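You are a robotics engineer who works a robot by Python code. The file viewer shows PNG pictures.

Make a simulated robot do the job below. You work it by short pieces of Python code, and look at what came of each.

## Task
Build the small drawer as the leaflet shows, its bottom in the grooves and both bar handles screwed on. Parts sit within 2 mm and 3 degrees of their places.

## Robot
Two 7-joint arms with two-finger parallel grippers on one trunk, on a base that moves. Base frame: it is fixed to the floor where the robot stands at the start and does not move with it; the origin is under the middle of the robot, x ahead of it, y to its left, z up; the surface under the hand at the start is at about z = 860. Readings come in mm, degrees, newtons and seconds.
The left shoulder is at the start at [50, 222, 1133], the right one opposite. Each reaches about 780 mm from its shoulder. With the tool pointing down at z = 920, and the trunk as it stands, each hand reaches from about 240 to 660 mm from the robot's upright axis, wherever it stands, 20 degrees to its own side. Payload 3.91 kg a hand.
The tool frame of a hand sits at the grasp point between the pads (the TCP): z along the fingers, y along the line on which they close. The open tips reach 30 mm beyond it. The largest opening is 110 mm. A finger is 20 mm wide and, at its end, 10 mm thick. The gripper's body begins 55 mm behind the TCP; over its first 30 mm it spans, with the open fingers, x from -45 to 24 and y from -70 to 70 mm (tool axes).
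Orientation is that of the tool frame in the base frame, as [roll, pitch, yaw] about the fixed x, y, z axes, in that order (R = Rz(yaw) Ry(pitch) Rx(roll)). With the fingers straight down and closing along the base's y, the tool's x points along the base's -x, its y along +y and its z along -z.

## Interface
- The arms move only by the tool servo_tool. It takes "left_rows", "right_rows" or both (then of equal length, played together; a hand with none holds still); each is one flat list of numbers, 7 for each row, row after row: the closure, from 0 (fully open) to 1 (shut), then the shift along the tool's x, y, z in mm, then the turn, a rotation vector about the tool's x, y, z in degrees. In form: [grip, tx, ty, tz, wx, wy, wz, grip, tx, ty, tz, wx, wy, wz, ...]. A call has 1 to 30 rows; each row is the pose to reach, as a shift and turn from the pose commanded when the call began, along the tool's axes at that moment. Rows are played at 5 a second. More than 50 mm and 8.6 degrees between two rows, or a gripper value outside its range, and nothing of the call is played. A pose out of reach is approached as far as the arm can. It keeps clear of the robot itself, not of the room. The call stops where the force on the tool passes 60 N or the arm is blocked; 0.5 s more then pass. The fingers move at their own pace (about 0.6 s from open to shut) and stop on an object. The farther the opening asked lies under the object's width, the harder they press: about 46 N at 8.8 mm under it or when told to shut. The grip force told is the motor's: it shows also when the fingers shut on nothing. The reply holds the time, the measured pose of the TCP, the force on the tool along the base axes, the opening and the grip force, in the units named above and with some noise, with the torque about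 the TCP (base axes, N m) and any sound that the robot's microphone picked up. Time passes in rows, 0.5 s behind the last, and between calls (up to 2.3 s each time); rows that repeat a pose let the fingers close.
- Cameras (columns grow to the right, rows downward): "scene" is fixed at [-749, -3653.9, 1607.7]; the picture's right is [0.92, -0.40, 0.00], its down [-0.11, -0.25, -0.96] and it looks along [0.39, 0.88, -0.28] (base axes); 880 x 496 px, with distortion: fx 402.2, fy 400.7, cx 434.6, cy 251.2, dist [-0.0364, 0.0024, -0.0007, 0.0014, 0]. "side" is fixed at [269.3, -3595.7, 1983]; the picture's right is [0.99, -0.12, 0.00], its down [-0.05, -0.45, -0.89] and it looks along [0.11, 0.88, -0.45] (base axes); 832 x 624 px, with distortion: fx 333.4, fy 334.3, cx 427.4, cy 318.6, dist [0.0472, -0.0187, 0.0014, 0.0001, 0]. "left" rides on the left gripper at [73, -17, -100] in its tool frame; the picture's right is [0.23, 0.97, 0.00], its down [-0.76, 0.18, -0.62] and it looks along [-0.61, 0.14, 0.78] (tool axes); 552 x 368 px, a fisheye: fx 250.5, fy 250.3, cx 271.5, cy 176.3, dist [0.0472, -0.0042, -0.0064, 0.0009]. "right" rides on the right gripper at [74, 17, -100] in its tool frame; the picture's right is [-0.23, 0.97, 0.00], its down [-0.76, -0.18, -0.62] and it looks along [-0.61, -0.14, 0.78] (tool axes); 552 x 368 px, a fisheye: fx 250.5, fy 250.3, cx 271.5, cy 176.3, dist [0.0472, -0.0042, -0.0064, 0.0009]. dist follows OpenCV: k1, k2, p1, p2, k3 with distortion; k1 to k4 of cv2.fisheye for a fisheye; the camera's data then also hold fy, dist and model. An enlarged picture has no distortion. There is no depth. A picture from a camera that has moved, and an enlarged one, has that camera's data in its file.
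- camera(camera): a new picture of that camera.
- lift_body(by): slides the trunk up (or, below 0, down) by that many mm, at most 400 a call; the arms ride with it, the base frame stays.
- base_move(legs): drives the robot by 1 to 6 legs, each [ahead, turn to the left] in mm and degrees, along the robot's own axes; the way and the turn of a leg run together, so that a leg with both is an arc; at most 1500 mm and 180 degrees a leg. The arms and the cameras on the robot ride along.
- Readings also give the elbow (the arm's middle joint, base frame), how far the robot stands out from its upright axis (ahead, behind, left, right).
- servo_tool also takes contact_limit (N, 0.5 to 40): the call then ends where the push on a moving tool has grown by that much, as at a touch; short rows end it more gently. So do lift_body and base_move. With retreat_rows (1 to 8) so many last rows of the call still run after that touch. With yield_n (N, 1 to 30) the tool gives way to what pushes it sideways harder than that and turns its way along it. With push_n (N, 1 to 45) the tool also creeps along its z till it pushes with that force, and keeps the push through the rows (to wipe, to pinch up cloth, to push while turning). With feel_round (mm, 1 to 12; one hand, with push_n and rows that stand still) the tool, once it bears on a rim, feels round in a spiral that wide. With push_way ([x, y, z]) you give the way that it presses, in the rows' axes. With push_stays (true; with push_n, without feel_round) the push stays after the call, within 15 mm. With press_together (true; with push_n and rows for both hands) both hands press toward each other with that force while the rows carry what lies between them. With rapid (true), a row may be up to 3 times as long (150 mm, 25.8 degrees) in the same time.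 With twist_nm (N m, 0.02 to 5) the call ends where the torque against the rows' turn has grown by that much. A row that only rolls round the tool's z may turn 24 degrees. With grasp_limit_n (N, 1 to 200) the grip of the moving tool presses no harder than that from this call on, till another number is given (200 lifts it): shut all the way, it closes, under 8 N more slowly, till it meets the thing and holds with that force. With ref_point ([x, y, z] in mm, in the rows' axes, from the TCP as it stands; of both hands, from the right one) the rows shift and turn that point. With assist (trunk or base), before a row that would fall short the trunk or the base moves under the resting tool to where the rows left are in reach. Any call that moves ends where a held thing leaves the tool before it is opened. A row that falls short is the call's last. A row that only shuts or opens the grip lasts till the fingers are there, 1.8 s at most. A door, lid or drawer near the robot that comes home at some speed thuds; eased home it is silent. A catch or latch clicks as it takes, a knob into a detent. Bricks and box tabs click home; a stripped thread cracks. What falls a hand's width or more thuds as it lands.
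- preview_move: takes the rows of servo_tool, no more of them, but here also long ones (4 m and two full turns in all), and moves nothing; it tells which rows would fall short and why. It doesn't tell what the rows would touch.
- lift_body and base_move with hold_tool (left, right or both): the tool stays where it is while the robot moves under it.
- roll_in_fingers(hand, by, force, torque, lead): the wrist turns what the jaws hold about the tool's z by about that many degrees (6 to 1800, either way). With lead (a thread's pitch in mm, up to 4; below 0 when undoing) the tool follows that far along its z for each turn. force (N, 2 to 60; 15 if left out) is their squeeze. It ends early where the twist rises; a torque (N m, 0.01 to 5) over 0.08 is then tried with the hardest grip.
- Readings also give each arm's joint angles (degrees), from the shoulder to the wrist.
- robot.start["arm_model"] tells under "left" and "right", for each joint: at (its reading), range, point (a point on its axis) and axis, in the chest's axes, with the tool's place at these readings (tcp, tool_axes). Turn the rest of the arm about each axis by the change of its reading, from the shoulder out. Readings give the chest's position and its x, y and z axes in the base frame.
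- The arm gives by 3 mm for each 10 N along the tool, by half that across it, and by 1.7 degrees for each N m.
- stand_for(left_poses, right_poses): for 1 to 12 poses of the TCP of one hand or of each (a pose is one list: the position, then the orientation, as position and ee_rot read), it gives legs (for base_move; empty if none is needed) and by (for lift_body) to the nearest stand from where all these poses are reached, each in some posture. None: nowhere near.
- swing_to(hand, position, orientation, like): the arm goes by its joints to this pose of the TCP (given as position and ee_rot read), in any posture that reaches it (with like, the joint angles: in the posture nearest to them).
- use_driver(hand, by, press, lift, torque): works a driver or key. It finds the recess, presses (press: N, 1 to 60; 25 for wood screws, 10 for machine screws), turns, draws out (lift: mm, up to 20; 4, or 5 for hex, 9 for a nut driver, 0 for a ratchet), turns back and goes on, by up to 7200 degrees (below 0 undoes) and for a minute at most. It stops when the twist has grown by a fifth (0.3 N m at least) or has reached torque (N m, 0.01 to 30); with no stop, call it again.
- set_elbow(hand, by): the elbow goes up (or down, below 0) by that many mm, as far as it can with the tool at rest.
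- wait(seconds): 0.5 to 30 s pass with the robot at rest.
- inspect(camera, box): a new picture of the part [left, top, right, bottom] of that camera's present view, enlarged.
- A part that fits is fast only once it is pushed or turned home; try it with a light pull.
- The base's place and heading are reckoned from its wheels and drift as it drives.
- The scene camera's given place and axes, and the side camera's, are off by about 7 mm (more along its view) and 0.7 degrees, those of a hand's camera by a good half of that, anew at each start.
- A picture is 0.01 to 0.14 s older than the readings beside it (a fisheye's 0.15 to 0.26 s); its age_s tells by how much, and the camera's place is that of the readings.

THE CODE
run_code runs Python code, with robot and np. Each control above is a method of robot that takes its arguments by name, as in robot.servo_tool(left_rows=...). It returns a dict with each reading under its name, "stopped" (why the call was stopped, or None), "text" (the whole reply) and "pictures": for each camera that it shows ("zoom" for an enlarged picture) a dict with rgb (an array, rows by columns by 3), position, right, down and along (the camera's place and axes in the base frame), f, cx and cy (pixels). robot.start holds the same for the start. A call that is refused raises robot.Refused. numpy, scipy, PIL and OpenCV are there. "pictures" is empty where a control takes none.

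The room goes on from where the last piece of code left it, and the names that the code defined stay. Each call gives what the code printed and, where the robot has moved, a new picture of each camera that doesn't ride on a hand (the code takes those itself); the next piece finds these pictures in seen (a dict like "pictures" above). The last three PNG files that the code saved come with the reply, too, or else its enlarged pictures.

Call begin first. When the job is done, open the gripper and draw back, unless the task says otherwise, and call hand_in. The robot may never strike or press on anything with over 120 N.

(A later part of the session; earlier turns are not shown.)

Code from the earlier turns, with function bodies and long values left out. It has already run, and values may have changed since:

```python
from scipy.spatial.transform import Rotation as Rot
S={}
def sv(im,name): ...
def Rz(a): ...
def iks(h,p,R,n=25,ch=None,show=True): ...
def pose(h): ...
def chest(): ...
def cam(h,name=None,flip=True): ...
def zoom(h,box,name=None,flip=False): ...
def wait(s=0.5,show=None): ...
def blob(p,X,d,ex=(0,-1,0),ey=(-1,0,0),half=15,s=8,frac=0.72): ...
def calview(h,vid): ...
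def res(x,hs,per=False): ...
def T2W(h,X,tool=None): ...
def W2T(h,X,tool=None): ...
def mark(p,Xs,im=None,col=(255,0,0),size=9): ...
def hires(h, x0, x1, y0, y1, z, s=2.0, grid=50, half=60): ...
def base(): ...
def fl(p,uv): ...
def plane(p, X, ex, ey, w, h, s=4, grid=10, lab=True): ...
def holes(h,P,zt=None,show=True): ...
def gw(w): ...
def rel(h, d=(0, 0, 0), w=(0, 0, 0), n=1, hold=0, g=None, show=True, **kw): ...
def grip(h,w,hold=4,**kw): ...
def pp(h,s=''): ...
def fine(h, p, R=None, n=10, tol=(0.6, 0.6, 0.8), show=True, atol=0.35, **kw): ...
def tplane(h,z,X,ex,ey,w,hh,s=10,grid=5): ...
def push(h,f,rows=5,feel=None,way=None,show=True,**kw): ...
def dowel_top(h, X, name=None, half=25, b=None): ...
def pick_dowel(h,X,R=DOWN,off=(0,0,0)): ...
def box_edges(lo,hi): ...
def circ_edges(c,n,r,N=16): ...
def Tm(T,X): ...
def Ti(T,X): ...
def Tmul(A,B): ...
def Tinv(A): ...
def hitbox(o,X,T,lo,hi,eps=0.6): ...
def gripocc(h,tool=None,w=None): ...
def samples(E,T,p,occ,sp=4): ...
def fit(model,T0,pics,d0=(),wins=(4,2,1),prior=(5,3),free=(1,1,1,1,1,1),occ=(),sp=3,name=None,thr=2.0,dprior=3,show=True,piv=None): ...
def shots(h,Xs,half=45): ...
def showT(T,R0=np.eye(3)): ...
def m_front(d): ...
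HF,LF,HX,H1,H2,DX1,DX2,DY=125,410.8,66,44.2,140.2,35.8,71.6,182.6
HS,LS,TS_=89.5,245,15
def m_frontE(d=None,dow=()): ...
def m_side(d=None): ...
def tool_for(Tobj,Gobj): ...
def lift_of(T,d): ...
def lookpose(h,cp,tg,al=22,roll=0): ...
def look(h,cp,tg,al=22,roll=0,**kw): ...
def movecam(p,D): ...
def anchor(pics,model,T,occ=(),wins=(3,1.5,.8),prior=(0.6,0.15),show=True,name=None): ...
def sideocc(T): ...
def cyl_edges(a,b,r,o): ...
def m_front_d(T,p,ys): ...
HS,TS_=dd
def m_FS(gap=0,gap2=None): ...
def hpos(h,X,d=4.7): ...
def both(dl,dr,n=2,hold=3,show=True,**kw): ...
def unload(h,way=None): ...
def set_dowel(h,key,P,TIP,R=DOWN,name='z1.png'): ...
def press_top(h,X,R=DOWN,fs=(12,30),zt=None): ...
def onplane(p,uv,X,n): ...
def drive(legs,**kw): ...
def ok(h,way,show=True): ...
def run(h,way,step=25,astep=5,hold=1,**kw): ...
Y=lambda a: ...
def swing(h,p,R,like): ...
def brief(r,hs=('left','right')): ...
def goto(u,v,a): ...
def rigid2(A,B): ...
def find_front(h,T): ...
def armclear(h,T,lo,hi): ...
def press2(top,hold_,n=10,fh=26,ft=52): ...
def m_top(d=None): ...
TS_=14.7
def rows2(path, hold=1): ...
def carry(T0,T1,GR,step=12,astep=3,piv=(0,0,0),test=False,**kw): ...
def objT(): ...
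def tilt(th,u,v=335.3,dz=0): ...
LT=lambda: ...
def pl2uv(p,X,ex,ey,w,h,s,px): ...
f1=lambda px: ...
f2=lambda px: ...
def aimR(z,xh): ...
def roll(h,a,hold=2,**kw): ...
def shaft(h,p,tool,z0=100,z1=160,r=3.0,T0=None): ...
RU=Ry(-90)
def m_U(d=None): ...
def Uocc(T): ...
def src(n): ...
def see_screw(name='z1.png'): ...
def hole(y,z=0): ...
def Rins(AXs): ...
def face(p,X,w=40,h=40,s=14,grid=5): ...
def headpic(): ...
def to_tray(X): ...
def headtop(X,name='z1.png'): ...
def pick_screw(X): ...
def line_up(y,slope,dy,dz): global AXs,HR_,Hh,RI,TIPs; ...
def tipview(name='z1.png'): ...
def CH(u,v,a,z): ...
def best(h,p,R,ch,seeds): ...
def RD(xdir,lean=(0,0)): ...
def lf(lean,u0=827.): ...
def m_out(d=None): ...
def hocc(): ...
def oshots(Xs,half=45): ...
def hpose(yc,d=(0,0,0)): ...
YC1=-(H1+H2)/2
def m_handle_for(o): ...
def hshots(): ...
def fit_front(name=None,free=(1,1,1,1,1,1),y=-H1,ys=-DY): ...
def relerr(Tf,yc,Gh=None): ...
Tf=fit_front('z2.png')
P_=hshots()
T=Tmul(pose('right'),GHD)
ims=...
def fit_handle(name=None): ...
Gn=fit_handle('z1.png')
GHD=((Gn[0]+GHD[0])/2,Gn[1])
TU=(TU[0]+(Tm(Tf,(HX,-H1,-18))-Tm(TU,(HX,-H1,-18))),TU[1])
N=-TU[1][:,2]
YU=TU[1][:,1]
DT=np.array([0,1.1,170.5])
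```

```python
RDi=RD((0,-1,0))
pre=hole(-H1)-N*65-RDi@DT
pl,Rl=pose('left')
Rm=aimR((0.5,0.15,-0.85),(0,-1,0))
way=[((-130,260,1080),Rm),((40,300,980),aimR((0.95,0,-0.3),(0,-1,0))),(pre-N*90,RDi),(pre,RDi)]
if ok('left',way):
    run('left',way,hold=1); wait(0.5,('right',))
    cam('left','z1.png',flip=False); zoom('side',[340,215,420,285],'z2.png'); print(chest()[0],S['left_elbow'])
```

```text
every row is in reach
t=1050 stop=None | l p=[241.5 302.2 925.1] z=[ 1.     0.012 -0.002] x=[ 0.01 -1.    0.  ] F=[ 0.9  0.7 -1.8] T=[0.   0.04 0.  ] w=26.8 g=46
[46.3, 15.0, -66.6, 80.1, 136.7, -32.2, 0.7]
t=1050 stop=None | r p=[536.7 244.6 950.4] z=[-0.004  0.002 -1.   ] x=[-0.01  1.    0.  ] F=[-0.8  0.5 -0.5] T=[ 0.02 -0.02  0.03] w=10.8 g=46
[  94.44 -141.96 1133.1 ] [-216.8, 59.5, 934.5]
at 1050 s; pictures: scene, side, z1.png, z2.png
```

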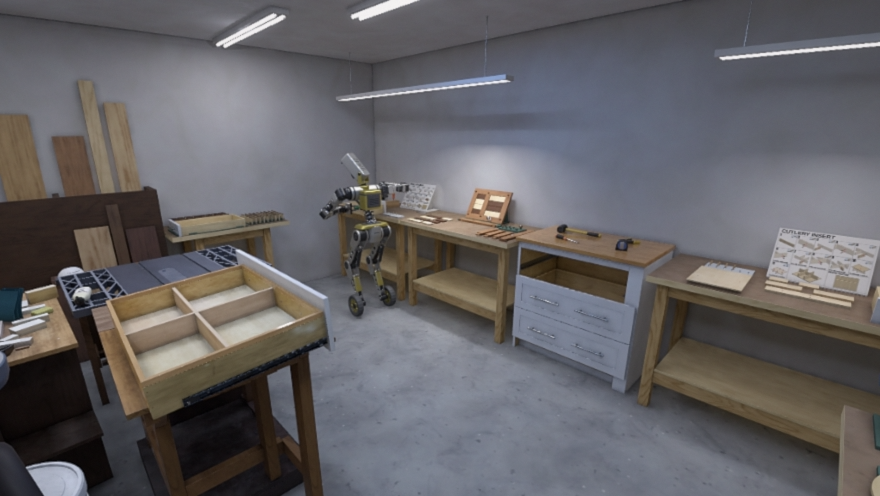

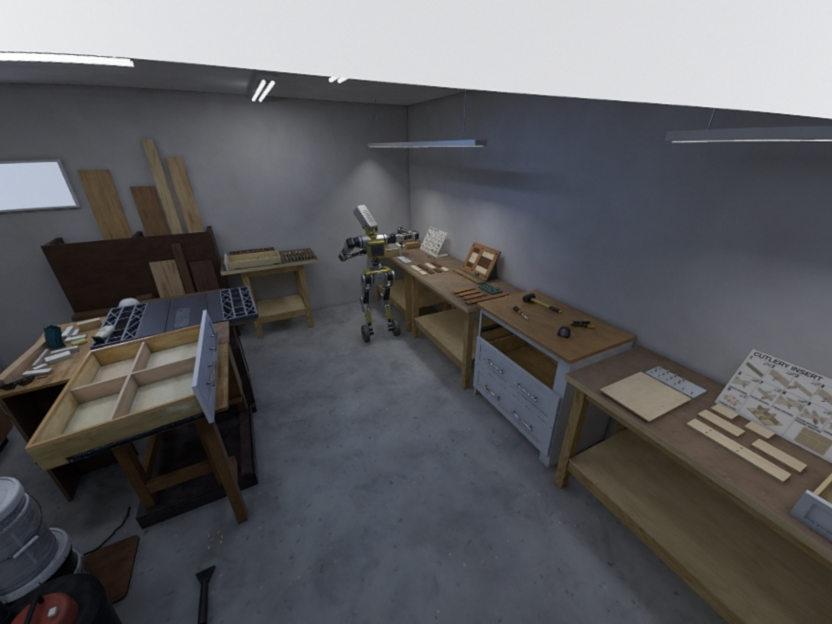

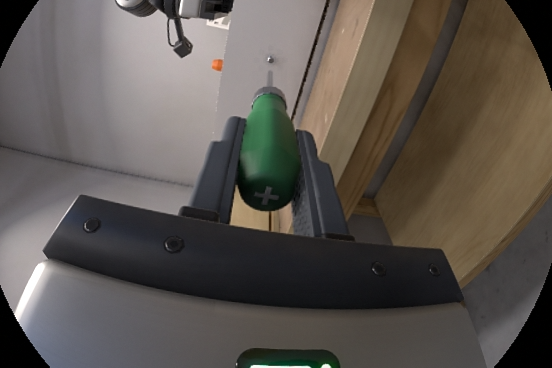

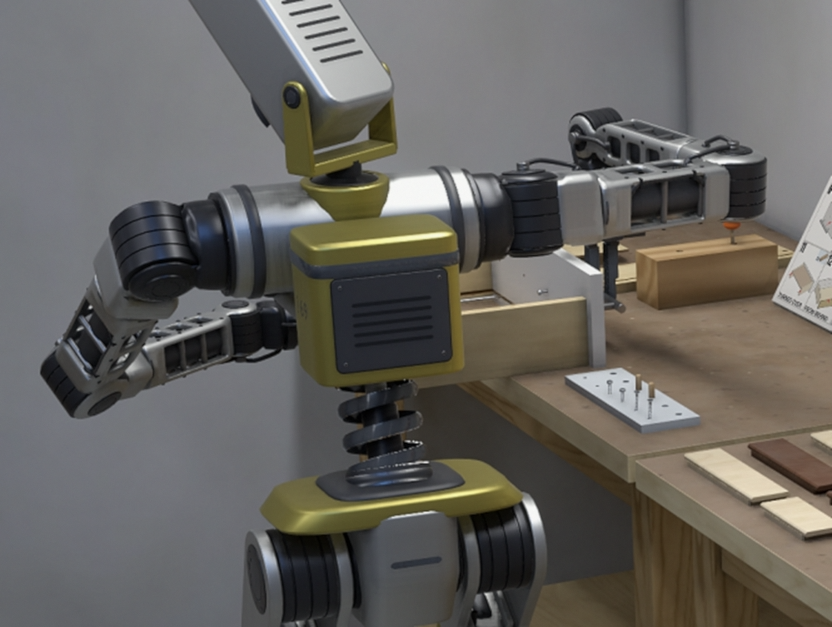

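```python
def chk(yc=YC1,name=None,y=-H1,ys=-DY):
    Tf=fit_front(name,y=y,ys=ys); return relerr(Tf,yc)+(Tf,)
p_,R_=hpose(YC1,(2.5,-9,0))
fine('right',p_,R_,tol=(1,1,0.8),n=5)
o,w,Tf=chk(name='z1.png')
```

```text
tries 4 t=1054 stop=None | r p=[530.5 245.8 951.9] z=[ 0.002  0.004 -1.   ] x=[-0.01  1.    0.  ] F=[-0.2  0.1 -1.5] T=[-0.01 -0.02  0.02] w=10.8 g=46
fit n=88 med=0.01 in0.4=93% dx [-0.42 -1.23  0.32] dw [-0.05 -0.18  0.01] dims []
near post (gap,v,z) [ 3.65 -7.21  0.32] far post [ 3.36 -7.21  0.29] turn [ 0.01  0.07 -0.17]
at 1054 s; pictures: scene, side, z1.png
```

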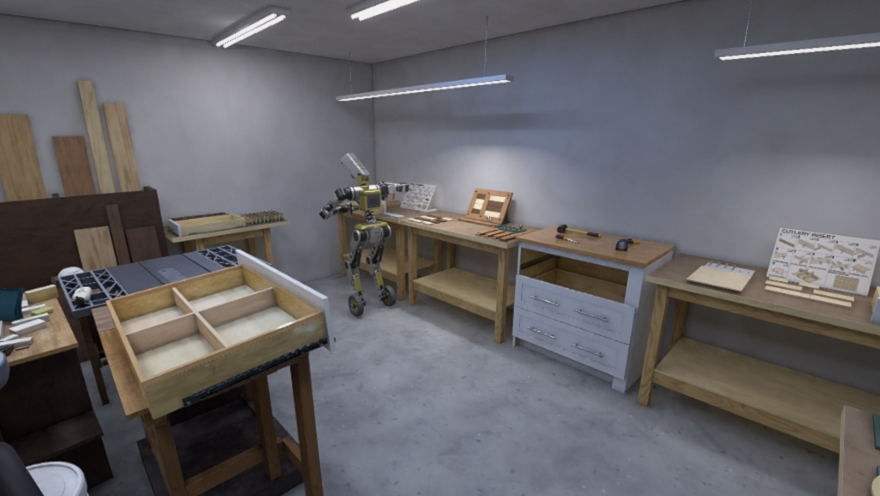

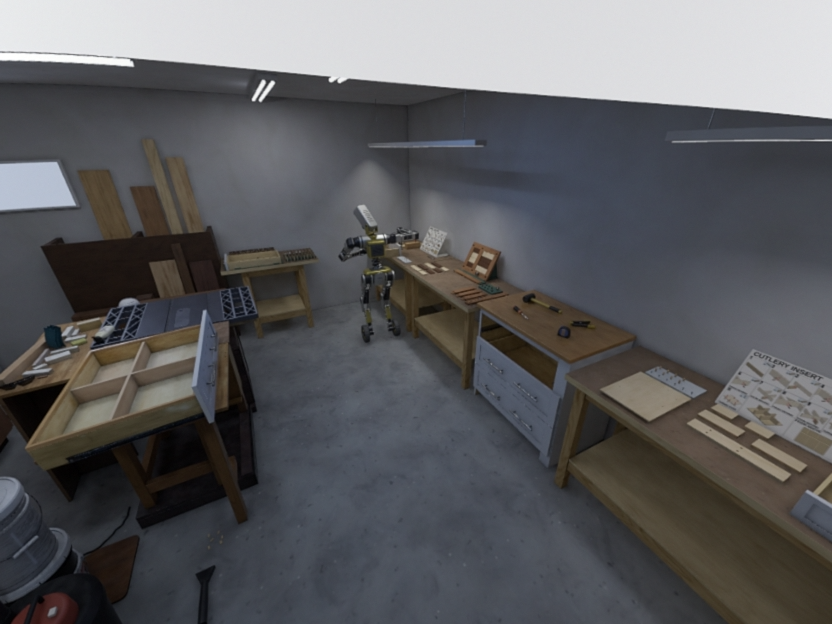

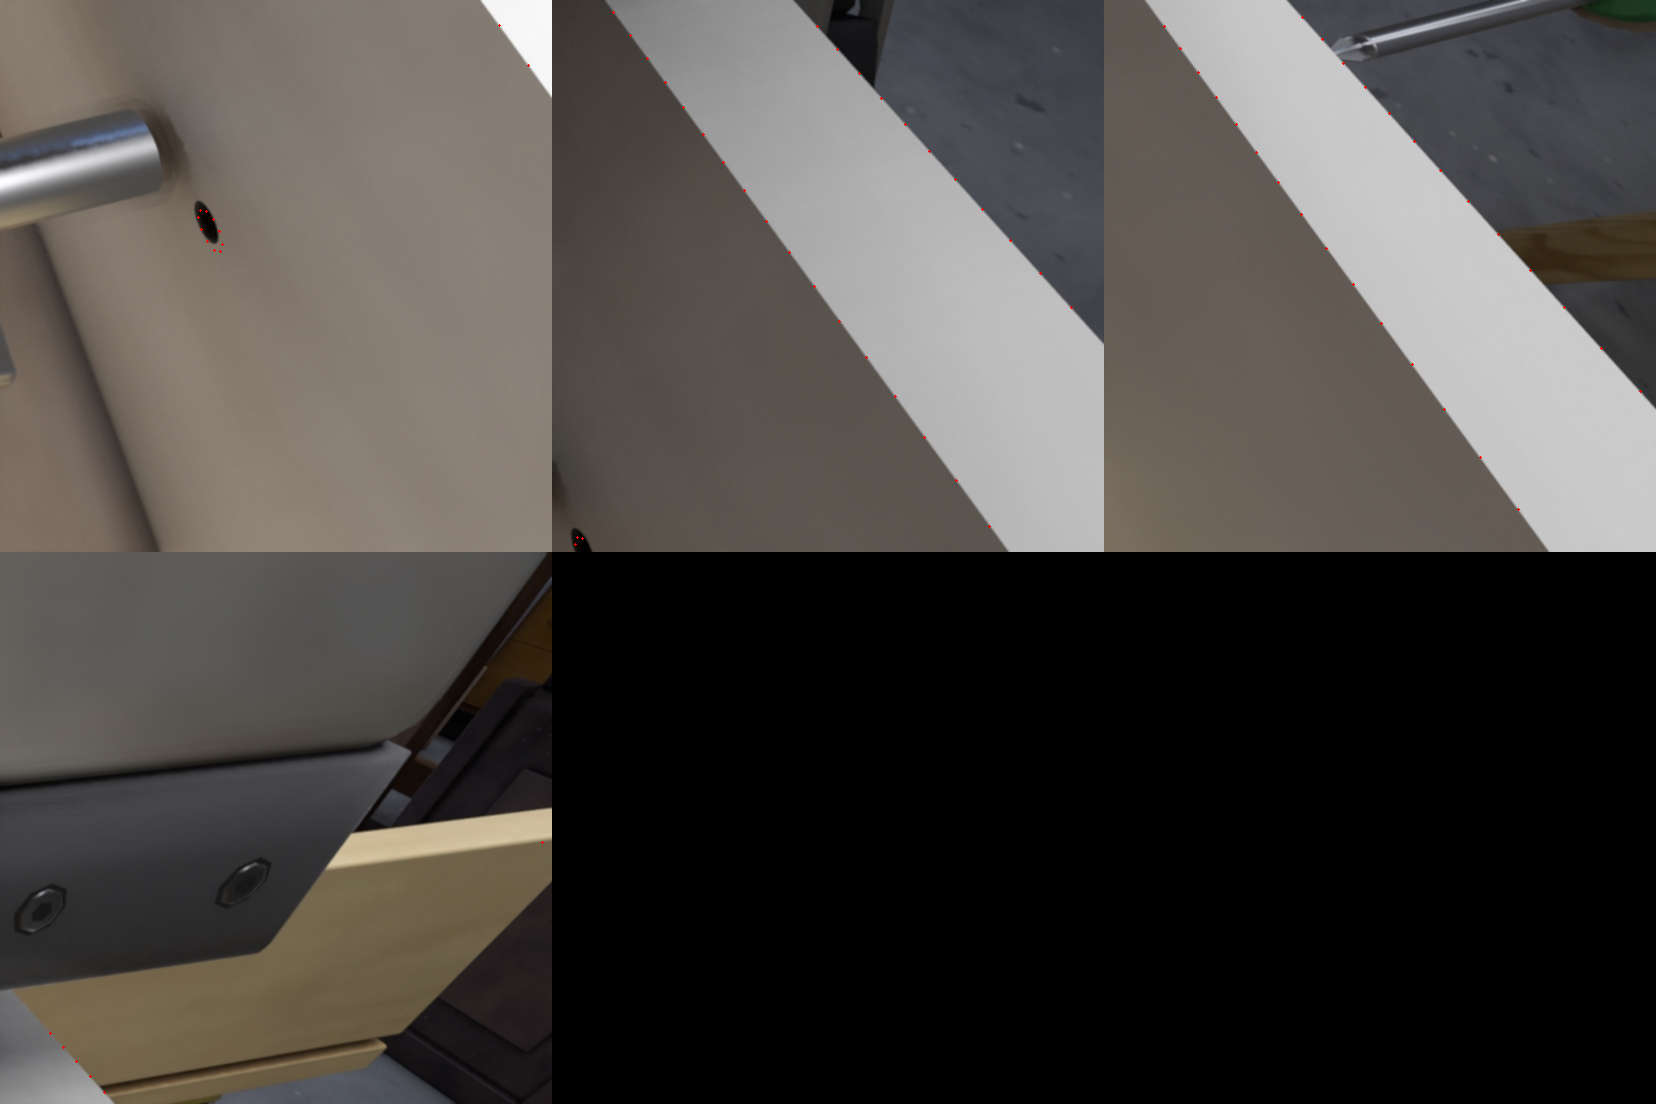

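```python
def m_out2(d=None):
    E=[e for e in box_edges((0,-LF/2,-18),(HF,LF/2,0)) if e[0][0]>1 and e[1][0]>1]
    for y in(-DY,DY): E+=[e for e in box_edges((0,y-TS_/2,0),(HS,y+TS_/2,LS)) if (e[0][0]>1 and e[1][0]>1)]
    return E
OFFH=np.zeros(3)
def chk(yc=YC1,name=None,ys=-DY,usehole=True):
    global OFFH
    y=yc+48
    P_=oshots([hole(y,-18),hole(y,-18)+[0,0,59]-YU*10,hole(y,-18)+[0,0,59]+YU*20,Tm(TU,(HS,ys,190))],48)
    Tf=fit(m_out2,TU,P_,wins=(3,1.5,0.8),prior=(3,0.25),occ=Uocc(TU),name=name,piv=P_[0]['position'],show=False)
    X=Tm(Tf,(HX,y,-18)); Y,dd,im=blob(P_[0],X,4.7,Tf[1][:,1],-Tf[1][:,0],half=7,s=12,frac=0.5)
    if Y is not None and usehole: OFFH=Y-X; print('hole off',np.round(OFFH,2),round(dd,2))
    Tf=(Tf[0]+OFFH,Tf[1]); o,w=relerr(Tf,yc); chk.P=P_
    return o,w,Tf
o,w,Tf=chk()
for i in range(5):
    d=-(o[0][1]*YU+[0,0,(o[0][2]+o[1][2])/2])-(o[0][0]-3.0)*N
    if abs(o[0][1])<0.35 and abs(o[0][2]+o[1][2])<0.7: break
    if np.linalg.norm(d)<1.05: d=d+N*1.1*(1 if o[0][0]<3.3 else -1)
    rel('right',d,hold=3,show=False); o,w,Tf=chk()
sv(np.ascontiguousarray(chk.P[0]['rgb'][::-1,::-1]),'z1.png')
```

```text
hole off [ 0.   -0.4  -0.45] 4.52
near post (gap,v,z) [ 3.93 -6.09  0.98] far post [ 3.66 -6.09  0.99] turn [-0.01 -0.03 -0.16]
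near post (gap,v,z) [ 2.97 -0.12 -0.8 ] far post [ 2.77 -0.12 -0.83] turn [ 0.02 -0.04 -0.12]
near post (gap,v,z) [ 4.33 -1.97  0.87] far post [ 4.04 -1.97  0.9 ] turn [-0.01 -0.07 -0.17]
near post (gap,v,z) [4.15 0.83 0.59] far post [3.78 0.83 0.62] turn [-0.02 -0.15 -0.22]
near post (gap,v,z) [-0.27  0.   -1.61] far post [-0.48  0.   -1.58] turn [-0.01 -0.07 -0.12]
hole off [-0.01  0.61 -0.97] 4.66
near post (gap,v,z) [6.19 0.83 1.53] far post [5.88 0.83 1.51] turn [ 0.01 -0.14 -0.19]
at 1058 s; pictures: scene, side, z1.png
```

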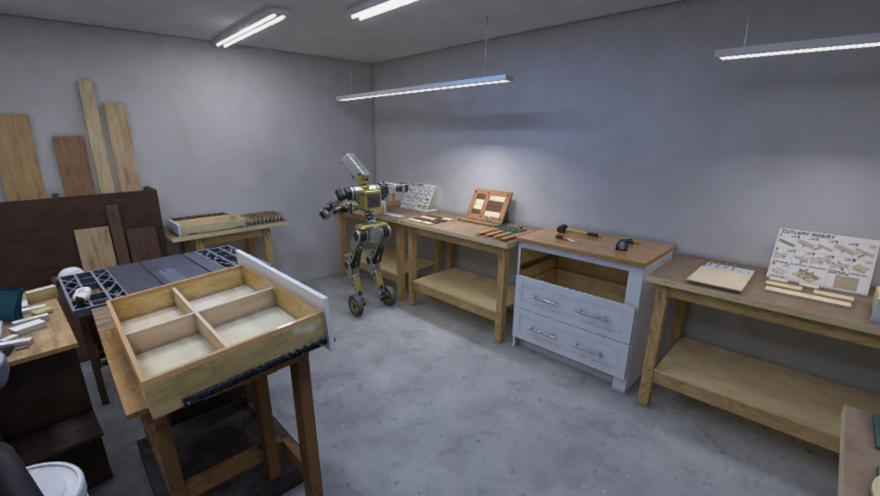

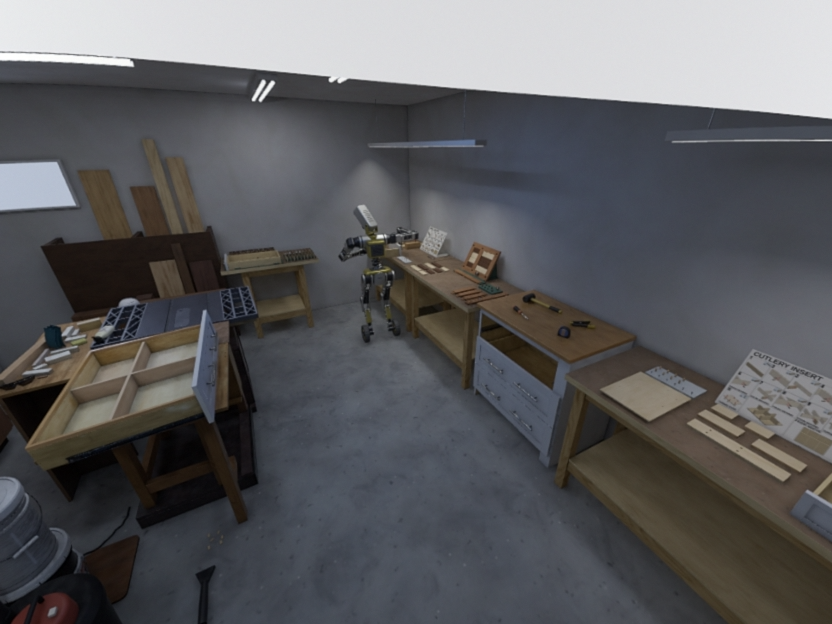

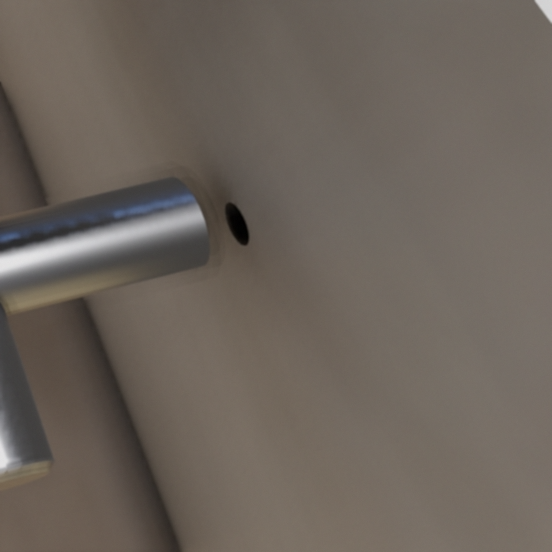

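```python
def m_out2(d=None):
    E=[e for e in box_edges((0,-LF/2,-18),(HF,LF/2,0)) if e[0][0]>1 and e[1][0]>1]
    for y in(-DY,DY):
        E+=box_edges((0,y-TS_/2,0),(HS,y+TS_/2,LS)); n=np.array([0,-np.sign(y),0.]); yi=y-np.sign(y)*TS_/2
        E+=[(np.array([x,yi,20.]),np.array([x,yi,LS-2.]),n,n) for x in (16.3,)]
    return E
def chk(yc=YC1,name=None,ys=-DY,usehole=True,verb=True):
    y=yc+48
    P_=oshots([hole(y,-18),hole(y,-18)+[0,0,59]-YU*10,hole(y,-18)+[0,0,59]+YU*20,Tm(TU,(HS-25,ys,205))],48)
    Tf=fit(m_out2,TU,P_,wins=(3,1.5,0.8),prior=(3,0.25),occ=Uocc(TU),name=name,piv=P_[0]['position'],show=False)
    X=Tm(Tf,(HX,y,-18)); Y,dd,im=blob(P_[0],X,4.7,Tf[1][:,1],-Tf[1][:,0],half=7,s=12,frac=0.5)
    if Y is not None and usehole: OFFS.append(Y-X); print('hole off',np.round(Y-X,2),round(dd,2),end=' ')
    Tf=(Tf[0]+(np.mean(OFFS,0) if OFFS else 0),Tf[1]); o,w=relerr(Tf,yc); chk.P=P_
    return o,w,Tf
OFFS=[]; o,w,Tf=chk(name='z1.png'); showT(Tf,RU); log=[]
for i in range(4):
    log.append((pose('right')[0],o[0]))
    rel('right',N*1.2*(1 if i%2==0 else -1),hold=3,show=False); o,w,Tf=chk(); print(np.round(pose('right')[0],1))
```

```text
hole off [-0.01  1.69 -0.36] 4.59 near post (gap,v,z) [5.76 0.65 0.58] far post [5.81 0.65 0.99] turn [-0.24 -0.02  0.03]
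T [475.75 346.07 856.8 ] [ 0.21 -0.09  0.41]
hole off [-0.01  1.14 -0.53] 4.65 near post (gap,v,z) [4.76 0.12 0.62] far post [4.56 0.12 0.63] turn [-0.01  0.07 -0.12]
[531.9 253.6 951.6]
hole off [ 0.04 -3.33 -0.67] 4.7 near post (gap,v,z) [ 5.13 -2.34  0.68] far post [ 4.61 -2.34  0.66] turn [ 0.01 -0.1  -0.31]
[530.4 252.7 950.8]
hole off [ 0.03 -3.23  0.48] 4.58 near post (gap,v,z) [ 5.16  0.07 -1.06] far post [ 4.89  0.07 -1.05] turn [-0.01 -0.21 -0.16]
[531.5 255.2 950.1]
hole off [-0.01  0.63 -0.22] 4.62 near post (gap,v,z) [5.23 1.18 0.67] far post [5.14 1.18 0.49] turn [ 0.1  -0.04 -0.05]
[531.4 253.4 952. ]
at 1062 s; pictures: scene, side, z1.png
```

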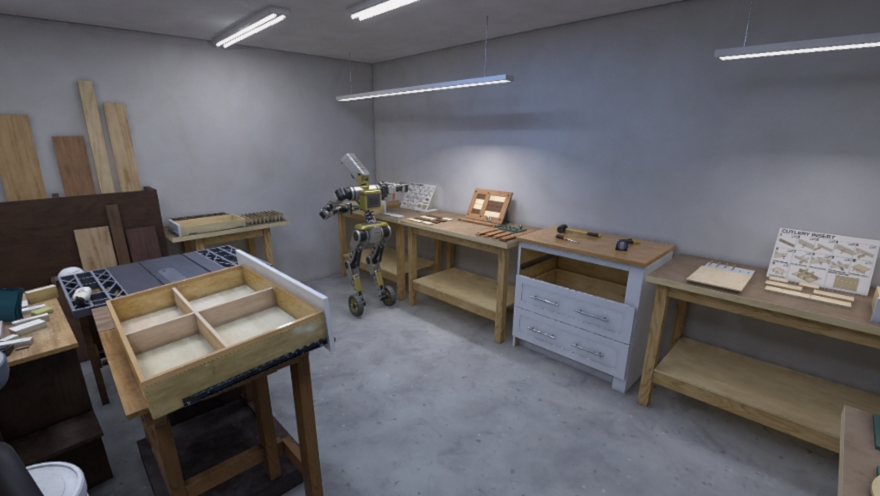

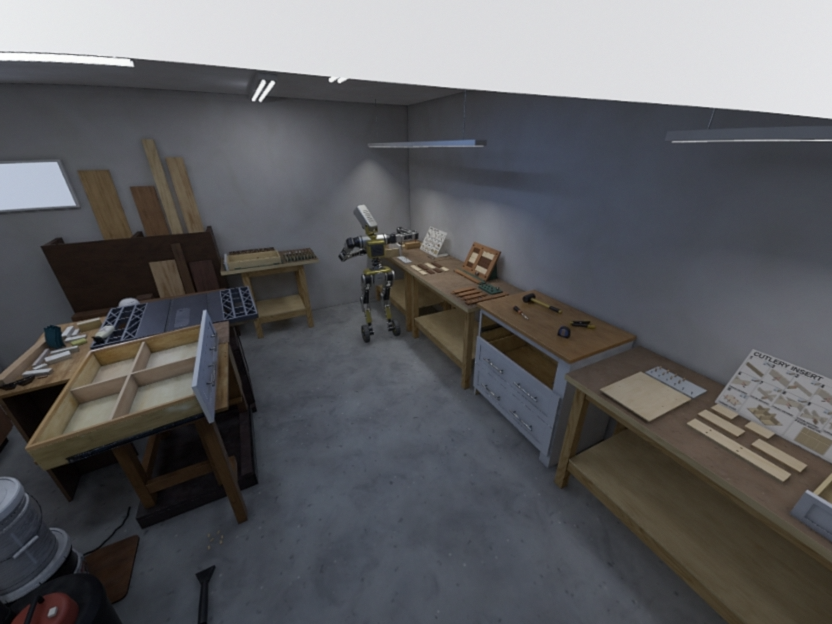

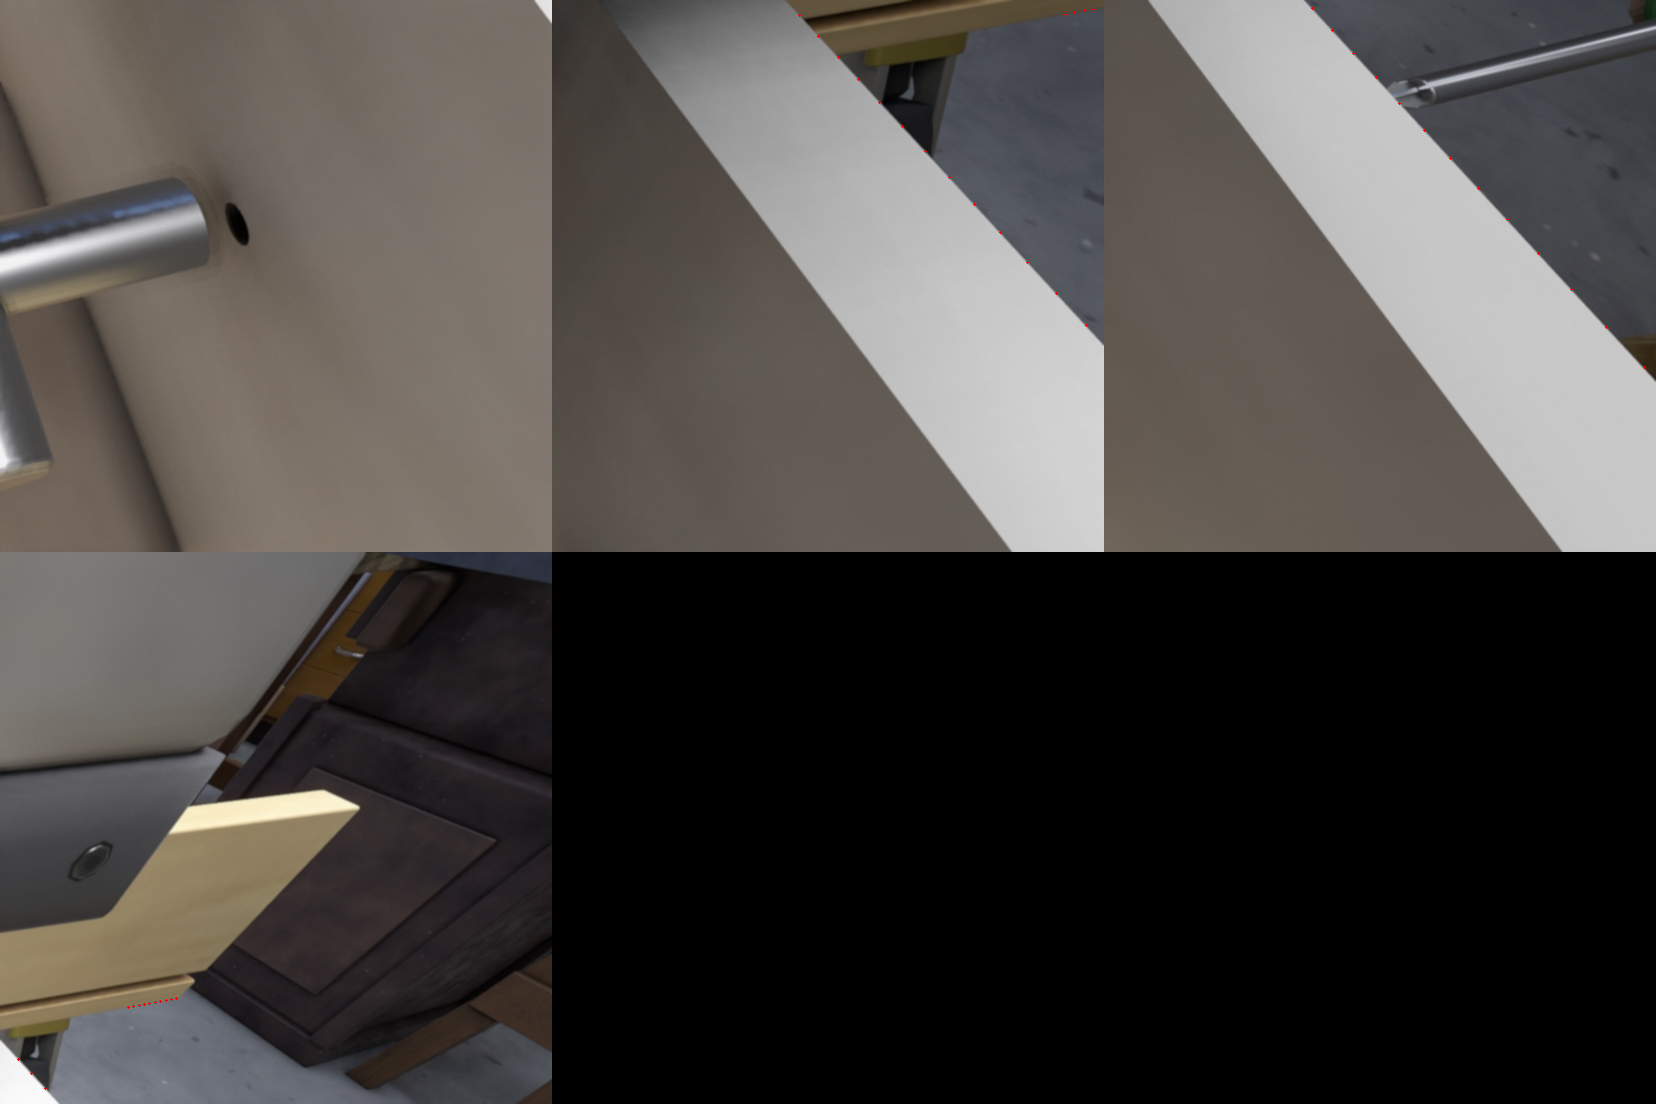

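```python
def m_vis(yc):
    def m(d=None):
        ux=np.array([1.,0,0]); uy=np.array([0,1.,0]); A=lambda *a:np.array(a,float); yi=-DY+TS_/2; yo=-DY-TS_/2
        E=[(A(HF,yc+15,z),A(HF,yc+80,z),ux,ux) for z in(0,-18)]*3
        E+=[(A(HS,y,205),A(HS,y,243),ux,ux) for y in(yi,yo)]
        E+=[(A(20,yi,LS),A(HS-2,yi,LS),uy,uy),(A(0,yi,170),A(0,yi,240),uy,uy),(A(16.3,yi,170),A(16.3,yi,240),uy,uy)]
        return E
    return m
def chk(yc=YC1,name=None,usehole=True):
    y=yc+48
    P_=shots('right',[hole(y,-18),hole(y,-18)+[0,0,59]-YU*15,hole(y,-18)+[0,0,59]+YU*15,Tm(TU,(HS-40,-DY,215))],48)
    for z in P_: z['occ']=[]
    Tf=fit(m_vis(yc),TU,P_[1:],wins=(4,2,1),prior=(4,0.3),name=name,piv=P_[0]['position'],show=bool(name))
    X=Tm(Tf,(HX,y,-18)); Y,dd,im=blob(P_[0],X,4.7,Tf[1][:,1],-Tf[1][:,0],half=7,s=12,frac=0.5)
    if Y is not None and usehole: OFFS.append(Y-X); print('hole off',np.round(Y-X,2),round(dd,2),end=' ')
    Tf=(Tf[0]+(np.mean(OFFS,0) if OFFS else 0),Tf[1]); o,w=relerr(Tf,yc); chk.P=P_
    return o,w,Tf
TU=(TU[0]+[-1,0,0],Rz(0.7)@RU)
OFFS=[]; o,w,Tf=chk(name='z1.png'); showT(Tf,RU)
for i in range(4):
    rel('right',N*1.2*(1 if i%2==0 else -1),hold=3,show=False); o,w,Tf=chk(); print(np.round(pose('right')[0],1))
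```

```text
fit n=274 med=0.02 in0.4=96% dx [ 0.27 -1.68  0.05] dw [-0.09 -0.03 -0.22] dims []
hole off [-0.01  0.77 -0.35] 4.62 near post (gap,v,z) [ 5.38 -0.07  0.88] far post [ 5.3  -0.07  0.78] turn [ 0.06 -0.09 -0.05]
T [476.22 346.76 857.61] [-0.09 -0.02  0.48]
hole off [-0.01  1.16 -0.38] 4.58 near post (gap,v,z) [6.41 0.89 1.31] far post [6.2 0.9 1.4] turn [-0.06  0.02 -0.13]
[532.8 252.8 951.8]
hole off [-0.01  1.15 -0.39] 4.6 near post (gap,v,z) [6.29 0.87 1.49] far post [6.08 0.87 1.6 ] turn [-0.06  0.02 -0.12]
[532.7 252.9 951.9]
hole off [-0.01  1.16 -0.39] 4.59 near post (gap,v,z) [6.43 0.79 1.51] far post [6.22 0.79 1.61] turn [-0.06  0.02 -0.12]
[532.8 252.8 951.9]
hole off [-0.01  0.82 -0.54] 4.76 near post (gap,v,z) [ 3.76 -0.66  0.09] far post [ 3.58 -0.66 -0.05] turn [ 0.08  0.03 -0.11]
[530.9 252.1 950.7]
at 1066 s; pictures: scene, side, z1.png
```

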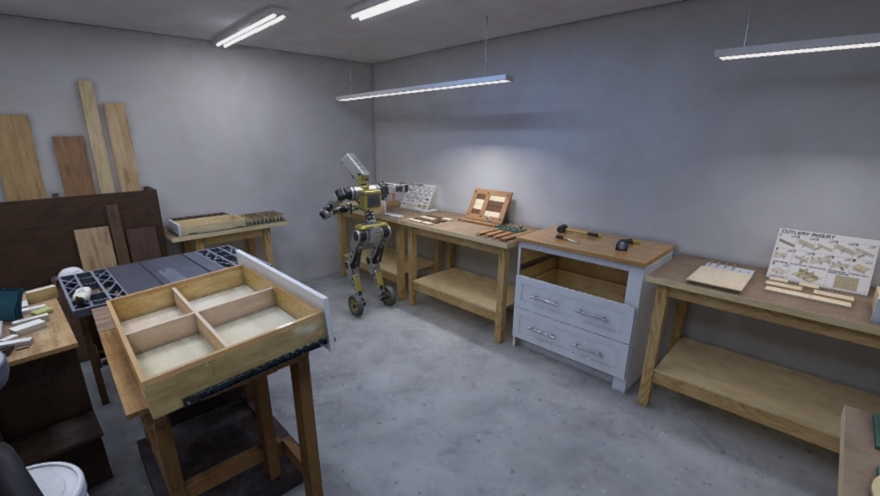

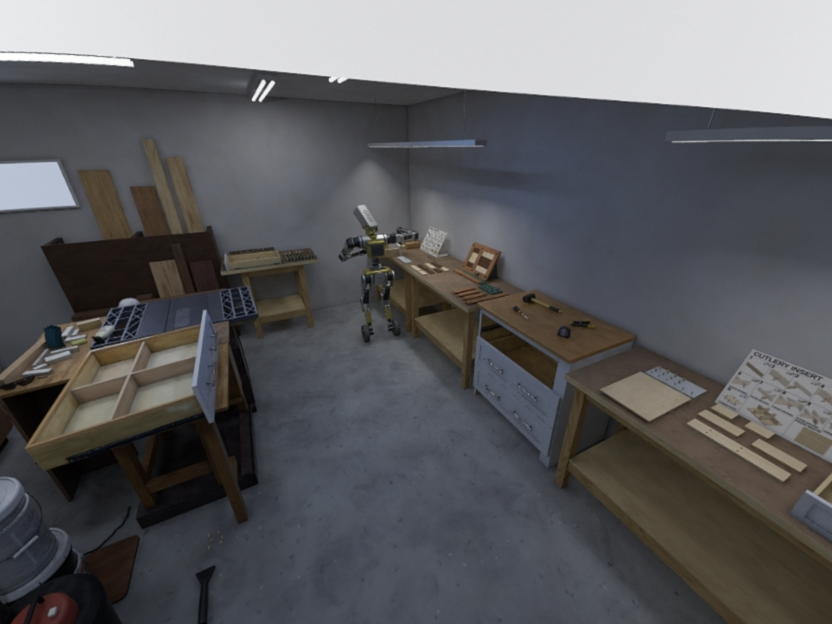

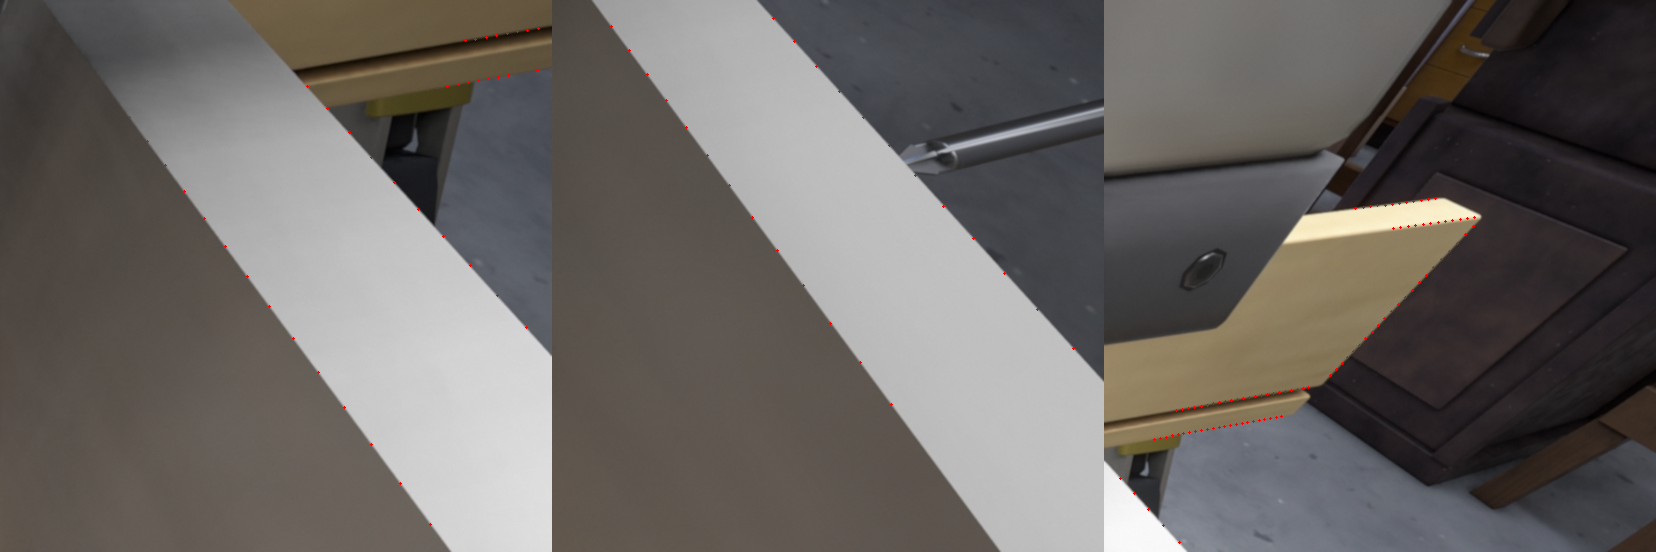

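```python
def seat_handle(yc,d0,n=10,tol=0.5):
    global TU,N,YU
    errs=[]; off=np.zeros(3); d=np.array(d0,float)
    W=lambda d:d[0]*N+d[1]*YU+np.array([0,0,d[2]])
    for i in range(n):
        rel('right',W(d),n=2,hold=3,show=False); o,w,Tf=chk(yc,usehole=False); e=(o[0]+o[1])/2-[0.7,0,0]
        if abs(e[1])<tol and abs(e[2])<tol and e[0]<0.8: break
        errs.append(e-off); dd=-np.mean(errs,0)*(len(errs)/(len(errs)+1.0))-off; off=off+dd
        rel('right',N*3,hold=1,show=False); d=dd-[3,0,0]
    TU=Tf; N=-TU[1][:,2]; YU=TU[1][:,1]; showT(TU,RU); return o
o=seat_handle(YC1,(-3.8,-0.2,-0.8))
sv(np.ascontiguousarray(chk.P[0]['rgb'][::-1,::-1]),'z1.png')
```

```text
near post (gap,v,z) [-0.06  0.01 -1.65] far post [ 0.04  0.01 -1.82] turn [0.1  0.03 0.06]
near post (gap,v,z) [1.49 2.07 0.14] far post [ 1.34  2.07 -0.04] turn [ 0.1  -0.03 -0.09]
near post (gap,v,z) [ 2.38  1.25 -1.21] far post [ 2.29  1.25 -1.3 ] turn [ 0.06 -0.06 -0.05]
near post (gap,v,z) [ 0.11 -0.14  2.44] far post [ 0.02 -0.14  2.27] turn [ 0.1   0.   -0.06]
near post (gap,v,z) [-0.23  0.58  0.77] far post [-0.31  0.58  0.64] turn [ 0.08  0.01 -0.04]
near post (gap,v,z) [ 0.65 -1.29  0.16] far post [ 0.39 -1.29  0.01] turn [ 0.09  0.02 -0.16]
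near post (gap,v,z) [ 0.89 -0.35  0.99] far post [ 0.75 -0.35  0.92] turn [ 0.04  0.02 -0.08]
near post (gap,v,z) [ 1.12 -1.2  -1.27] far post [ 1.03 -1.2  -1.24] turn [-0.02  0.07 -0.05]
near post (gap,v,z) [0.8  1.49 0.98] far post [0.6  1.49 0.89] turn [ 0.06 -0.04 -0.12]
near post (gap,v,z) [ 1.34 -0.52 -0.77] far post [ 1.28 -0.52 -0.83] turn [ 0.04  0.01 -0.03]
T [477.   345.85 857.73] [-0.07 -0.13  0.47]
at 1082 s; pictures: scene, side, z1.png
```

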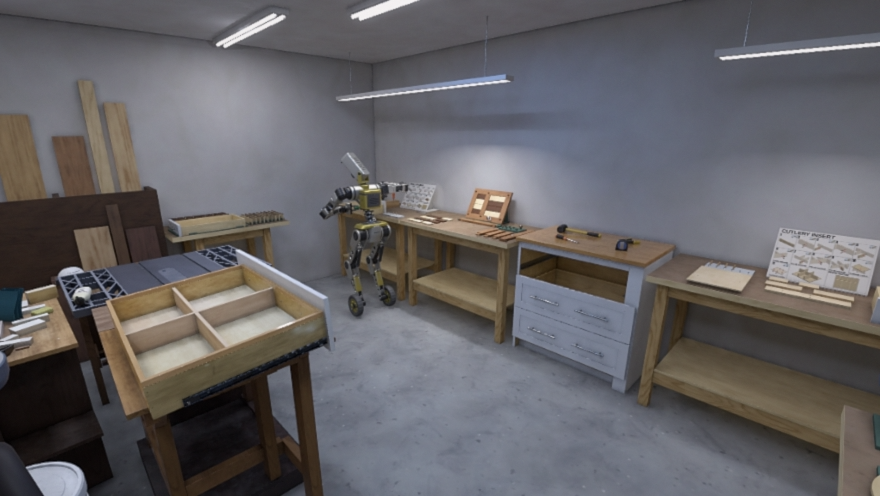

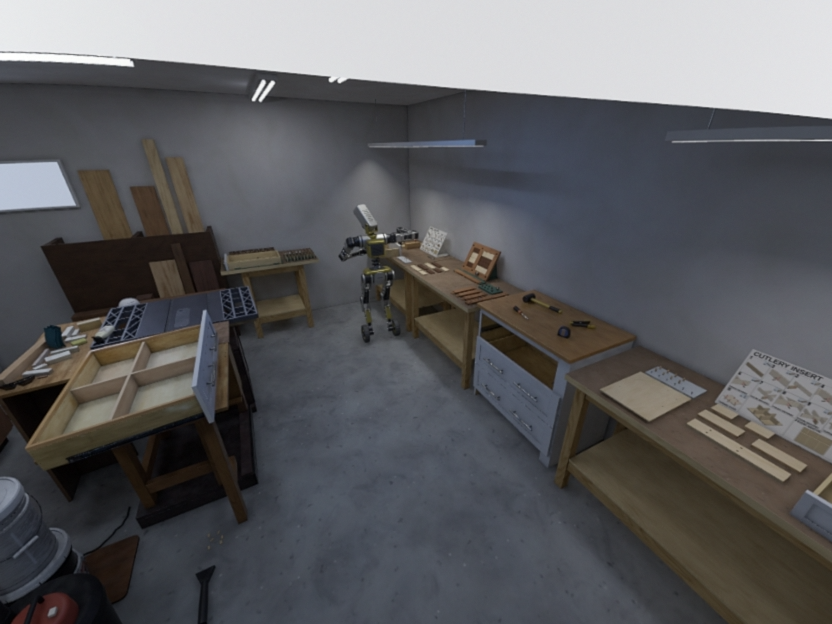

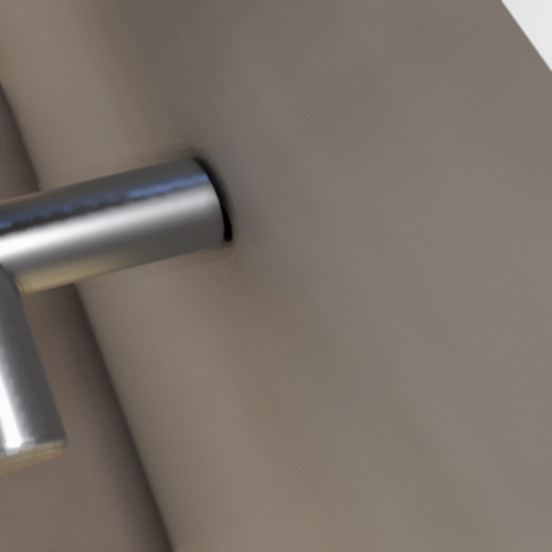

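```python
o,w,Tf=chk(usehole=False)
for way,f,n in ((YU,1,1),(YU,1,2),(-YU,1,3),((0,0,1),1,2),((0,0,-1),2,1),(-N,1,3)):
    push('right',f,rows=n,way=way,show=False); print(np.round(way,1),f,n,np.round(pose('right')[0],1),end=' '); o,w,Tf=chk(usehole=False)
```

```text
near post (gap,v,z) [2.98 0.63 0.39] far post [2.98 0.63 0.39] turn [-0.    0.13  0.  ]
[-0.  1. -0.] 1 1 [530.7 252.8 951.5] near post (gap,v,z) [3.92 0.73 0.67] far post [3.87 0.73 0.66] turn [ 0.01  0.02 -0.03]
[-0.  1. -0.] 1 2 [529.2 254.3 950.6] near post (gap,v,z) [3.49 0.   0.31] far post [3.35 0.   0.21] turn [ 0.06  0.07 -0.08]
[ 0. -1.  0.] 1 3 [530.  252.1 951.6] near post (gap,v,z) [ 3.81 -0.27  1.15] far post [ 3.76 -0.27  1.13] turn [ 0.02  0.01 -0.03]
[0 0 1] 1 2 [529.3 252.2 951.1] near post (gap,v,z) [ 3.74 -0.11 -0.83] far post [ 3.47 -0.11 -0.93] turn [ 0.06 -0.   -0.16]
[ 0  0 -1] 2 1 [529.4 252.3 951.1] near post (gap,v,z) [ 3.09 -0.84 -0.21] far post [ 2.88 -0.84 -0.28] turn [ 0.04  0.09 -0.13]
[-1. -0. -0.] 1 3 [528.3 251.6 951.1] near post (gap,v,z) [ 2.08 -1.17  1.41] far post [ 2.09 -1.17  1.3 ] turn [0.07 0.08 0.01]
at 1087 s; pictures: scene, side, 1778_zoom.png, 1779_zoom.png, 1780_zoom.png
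```

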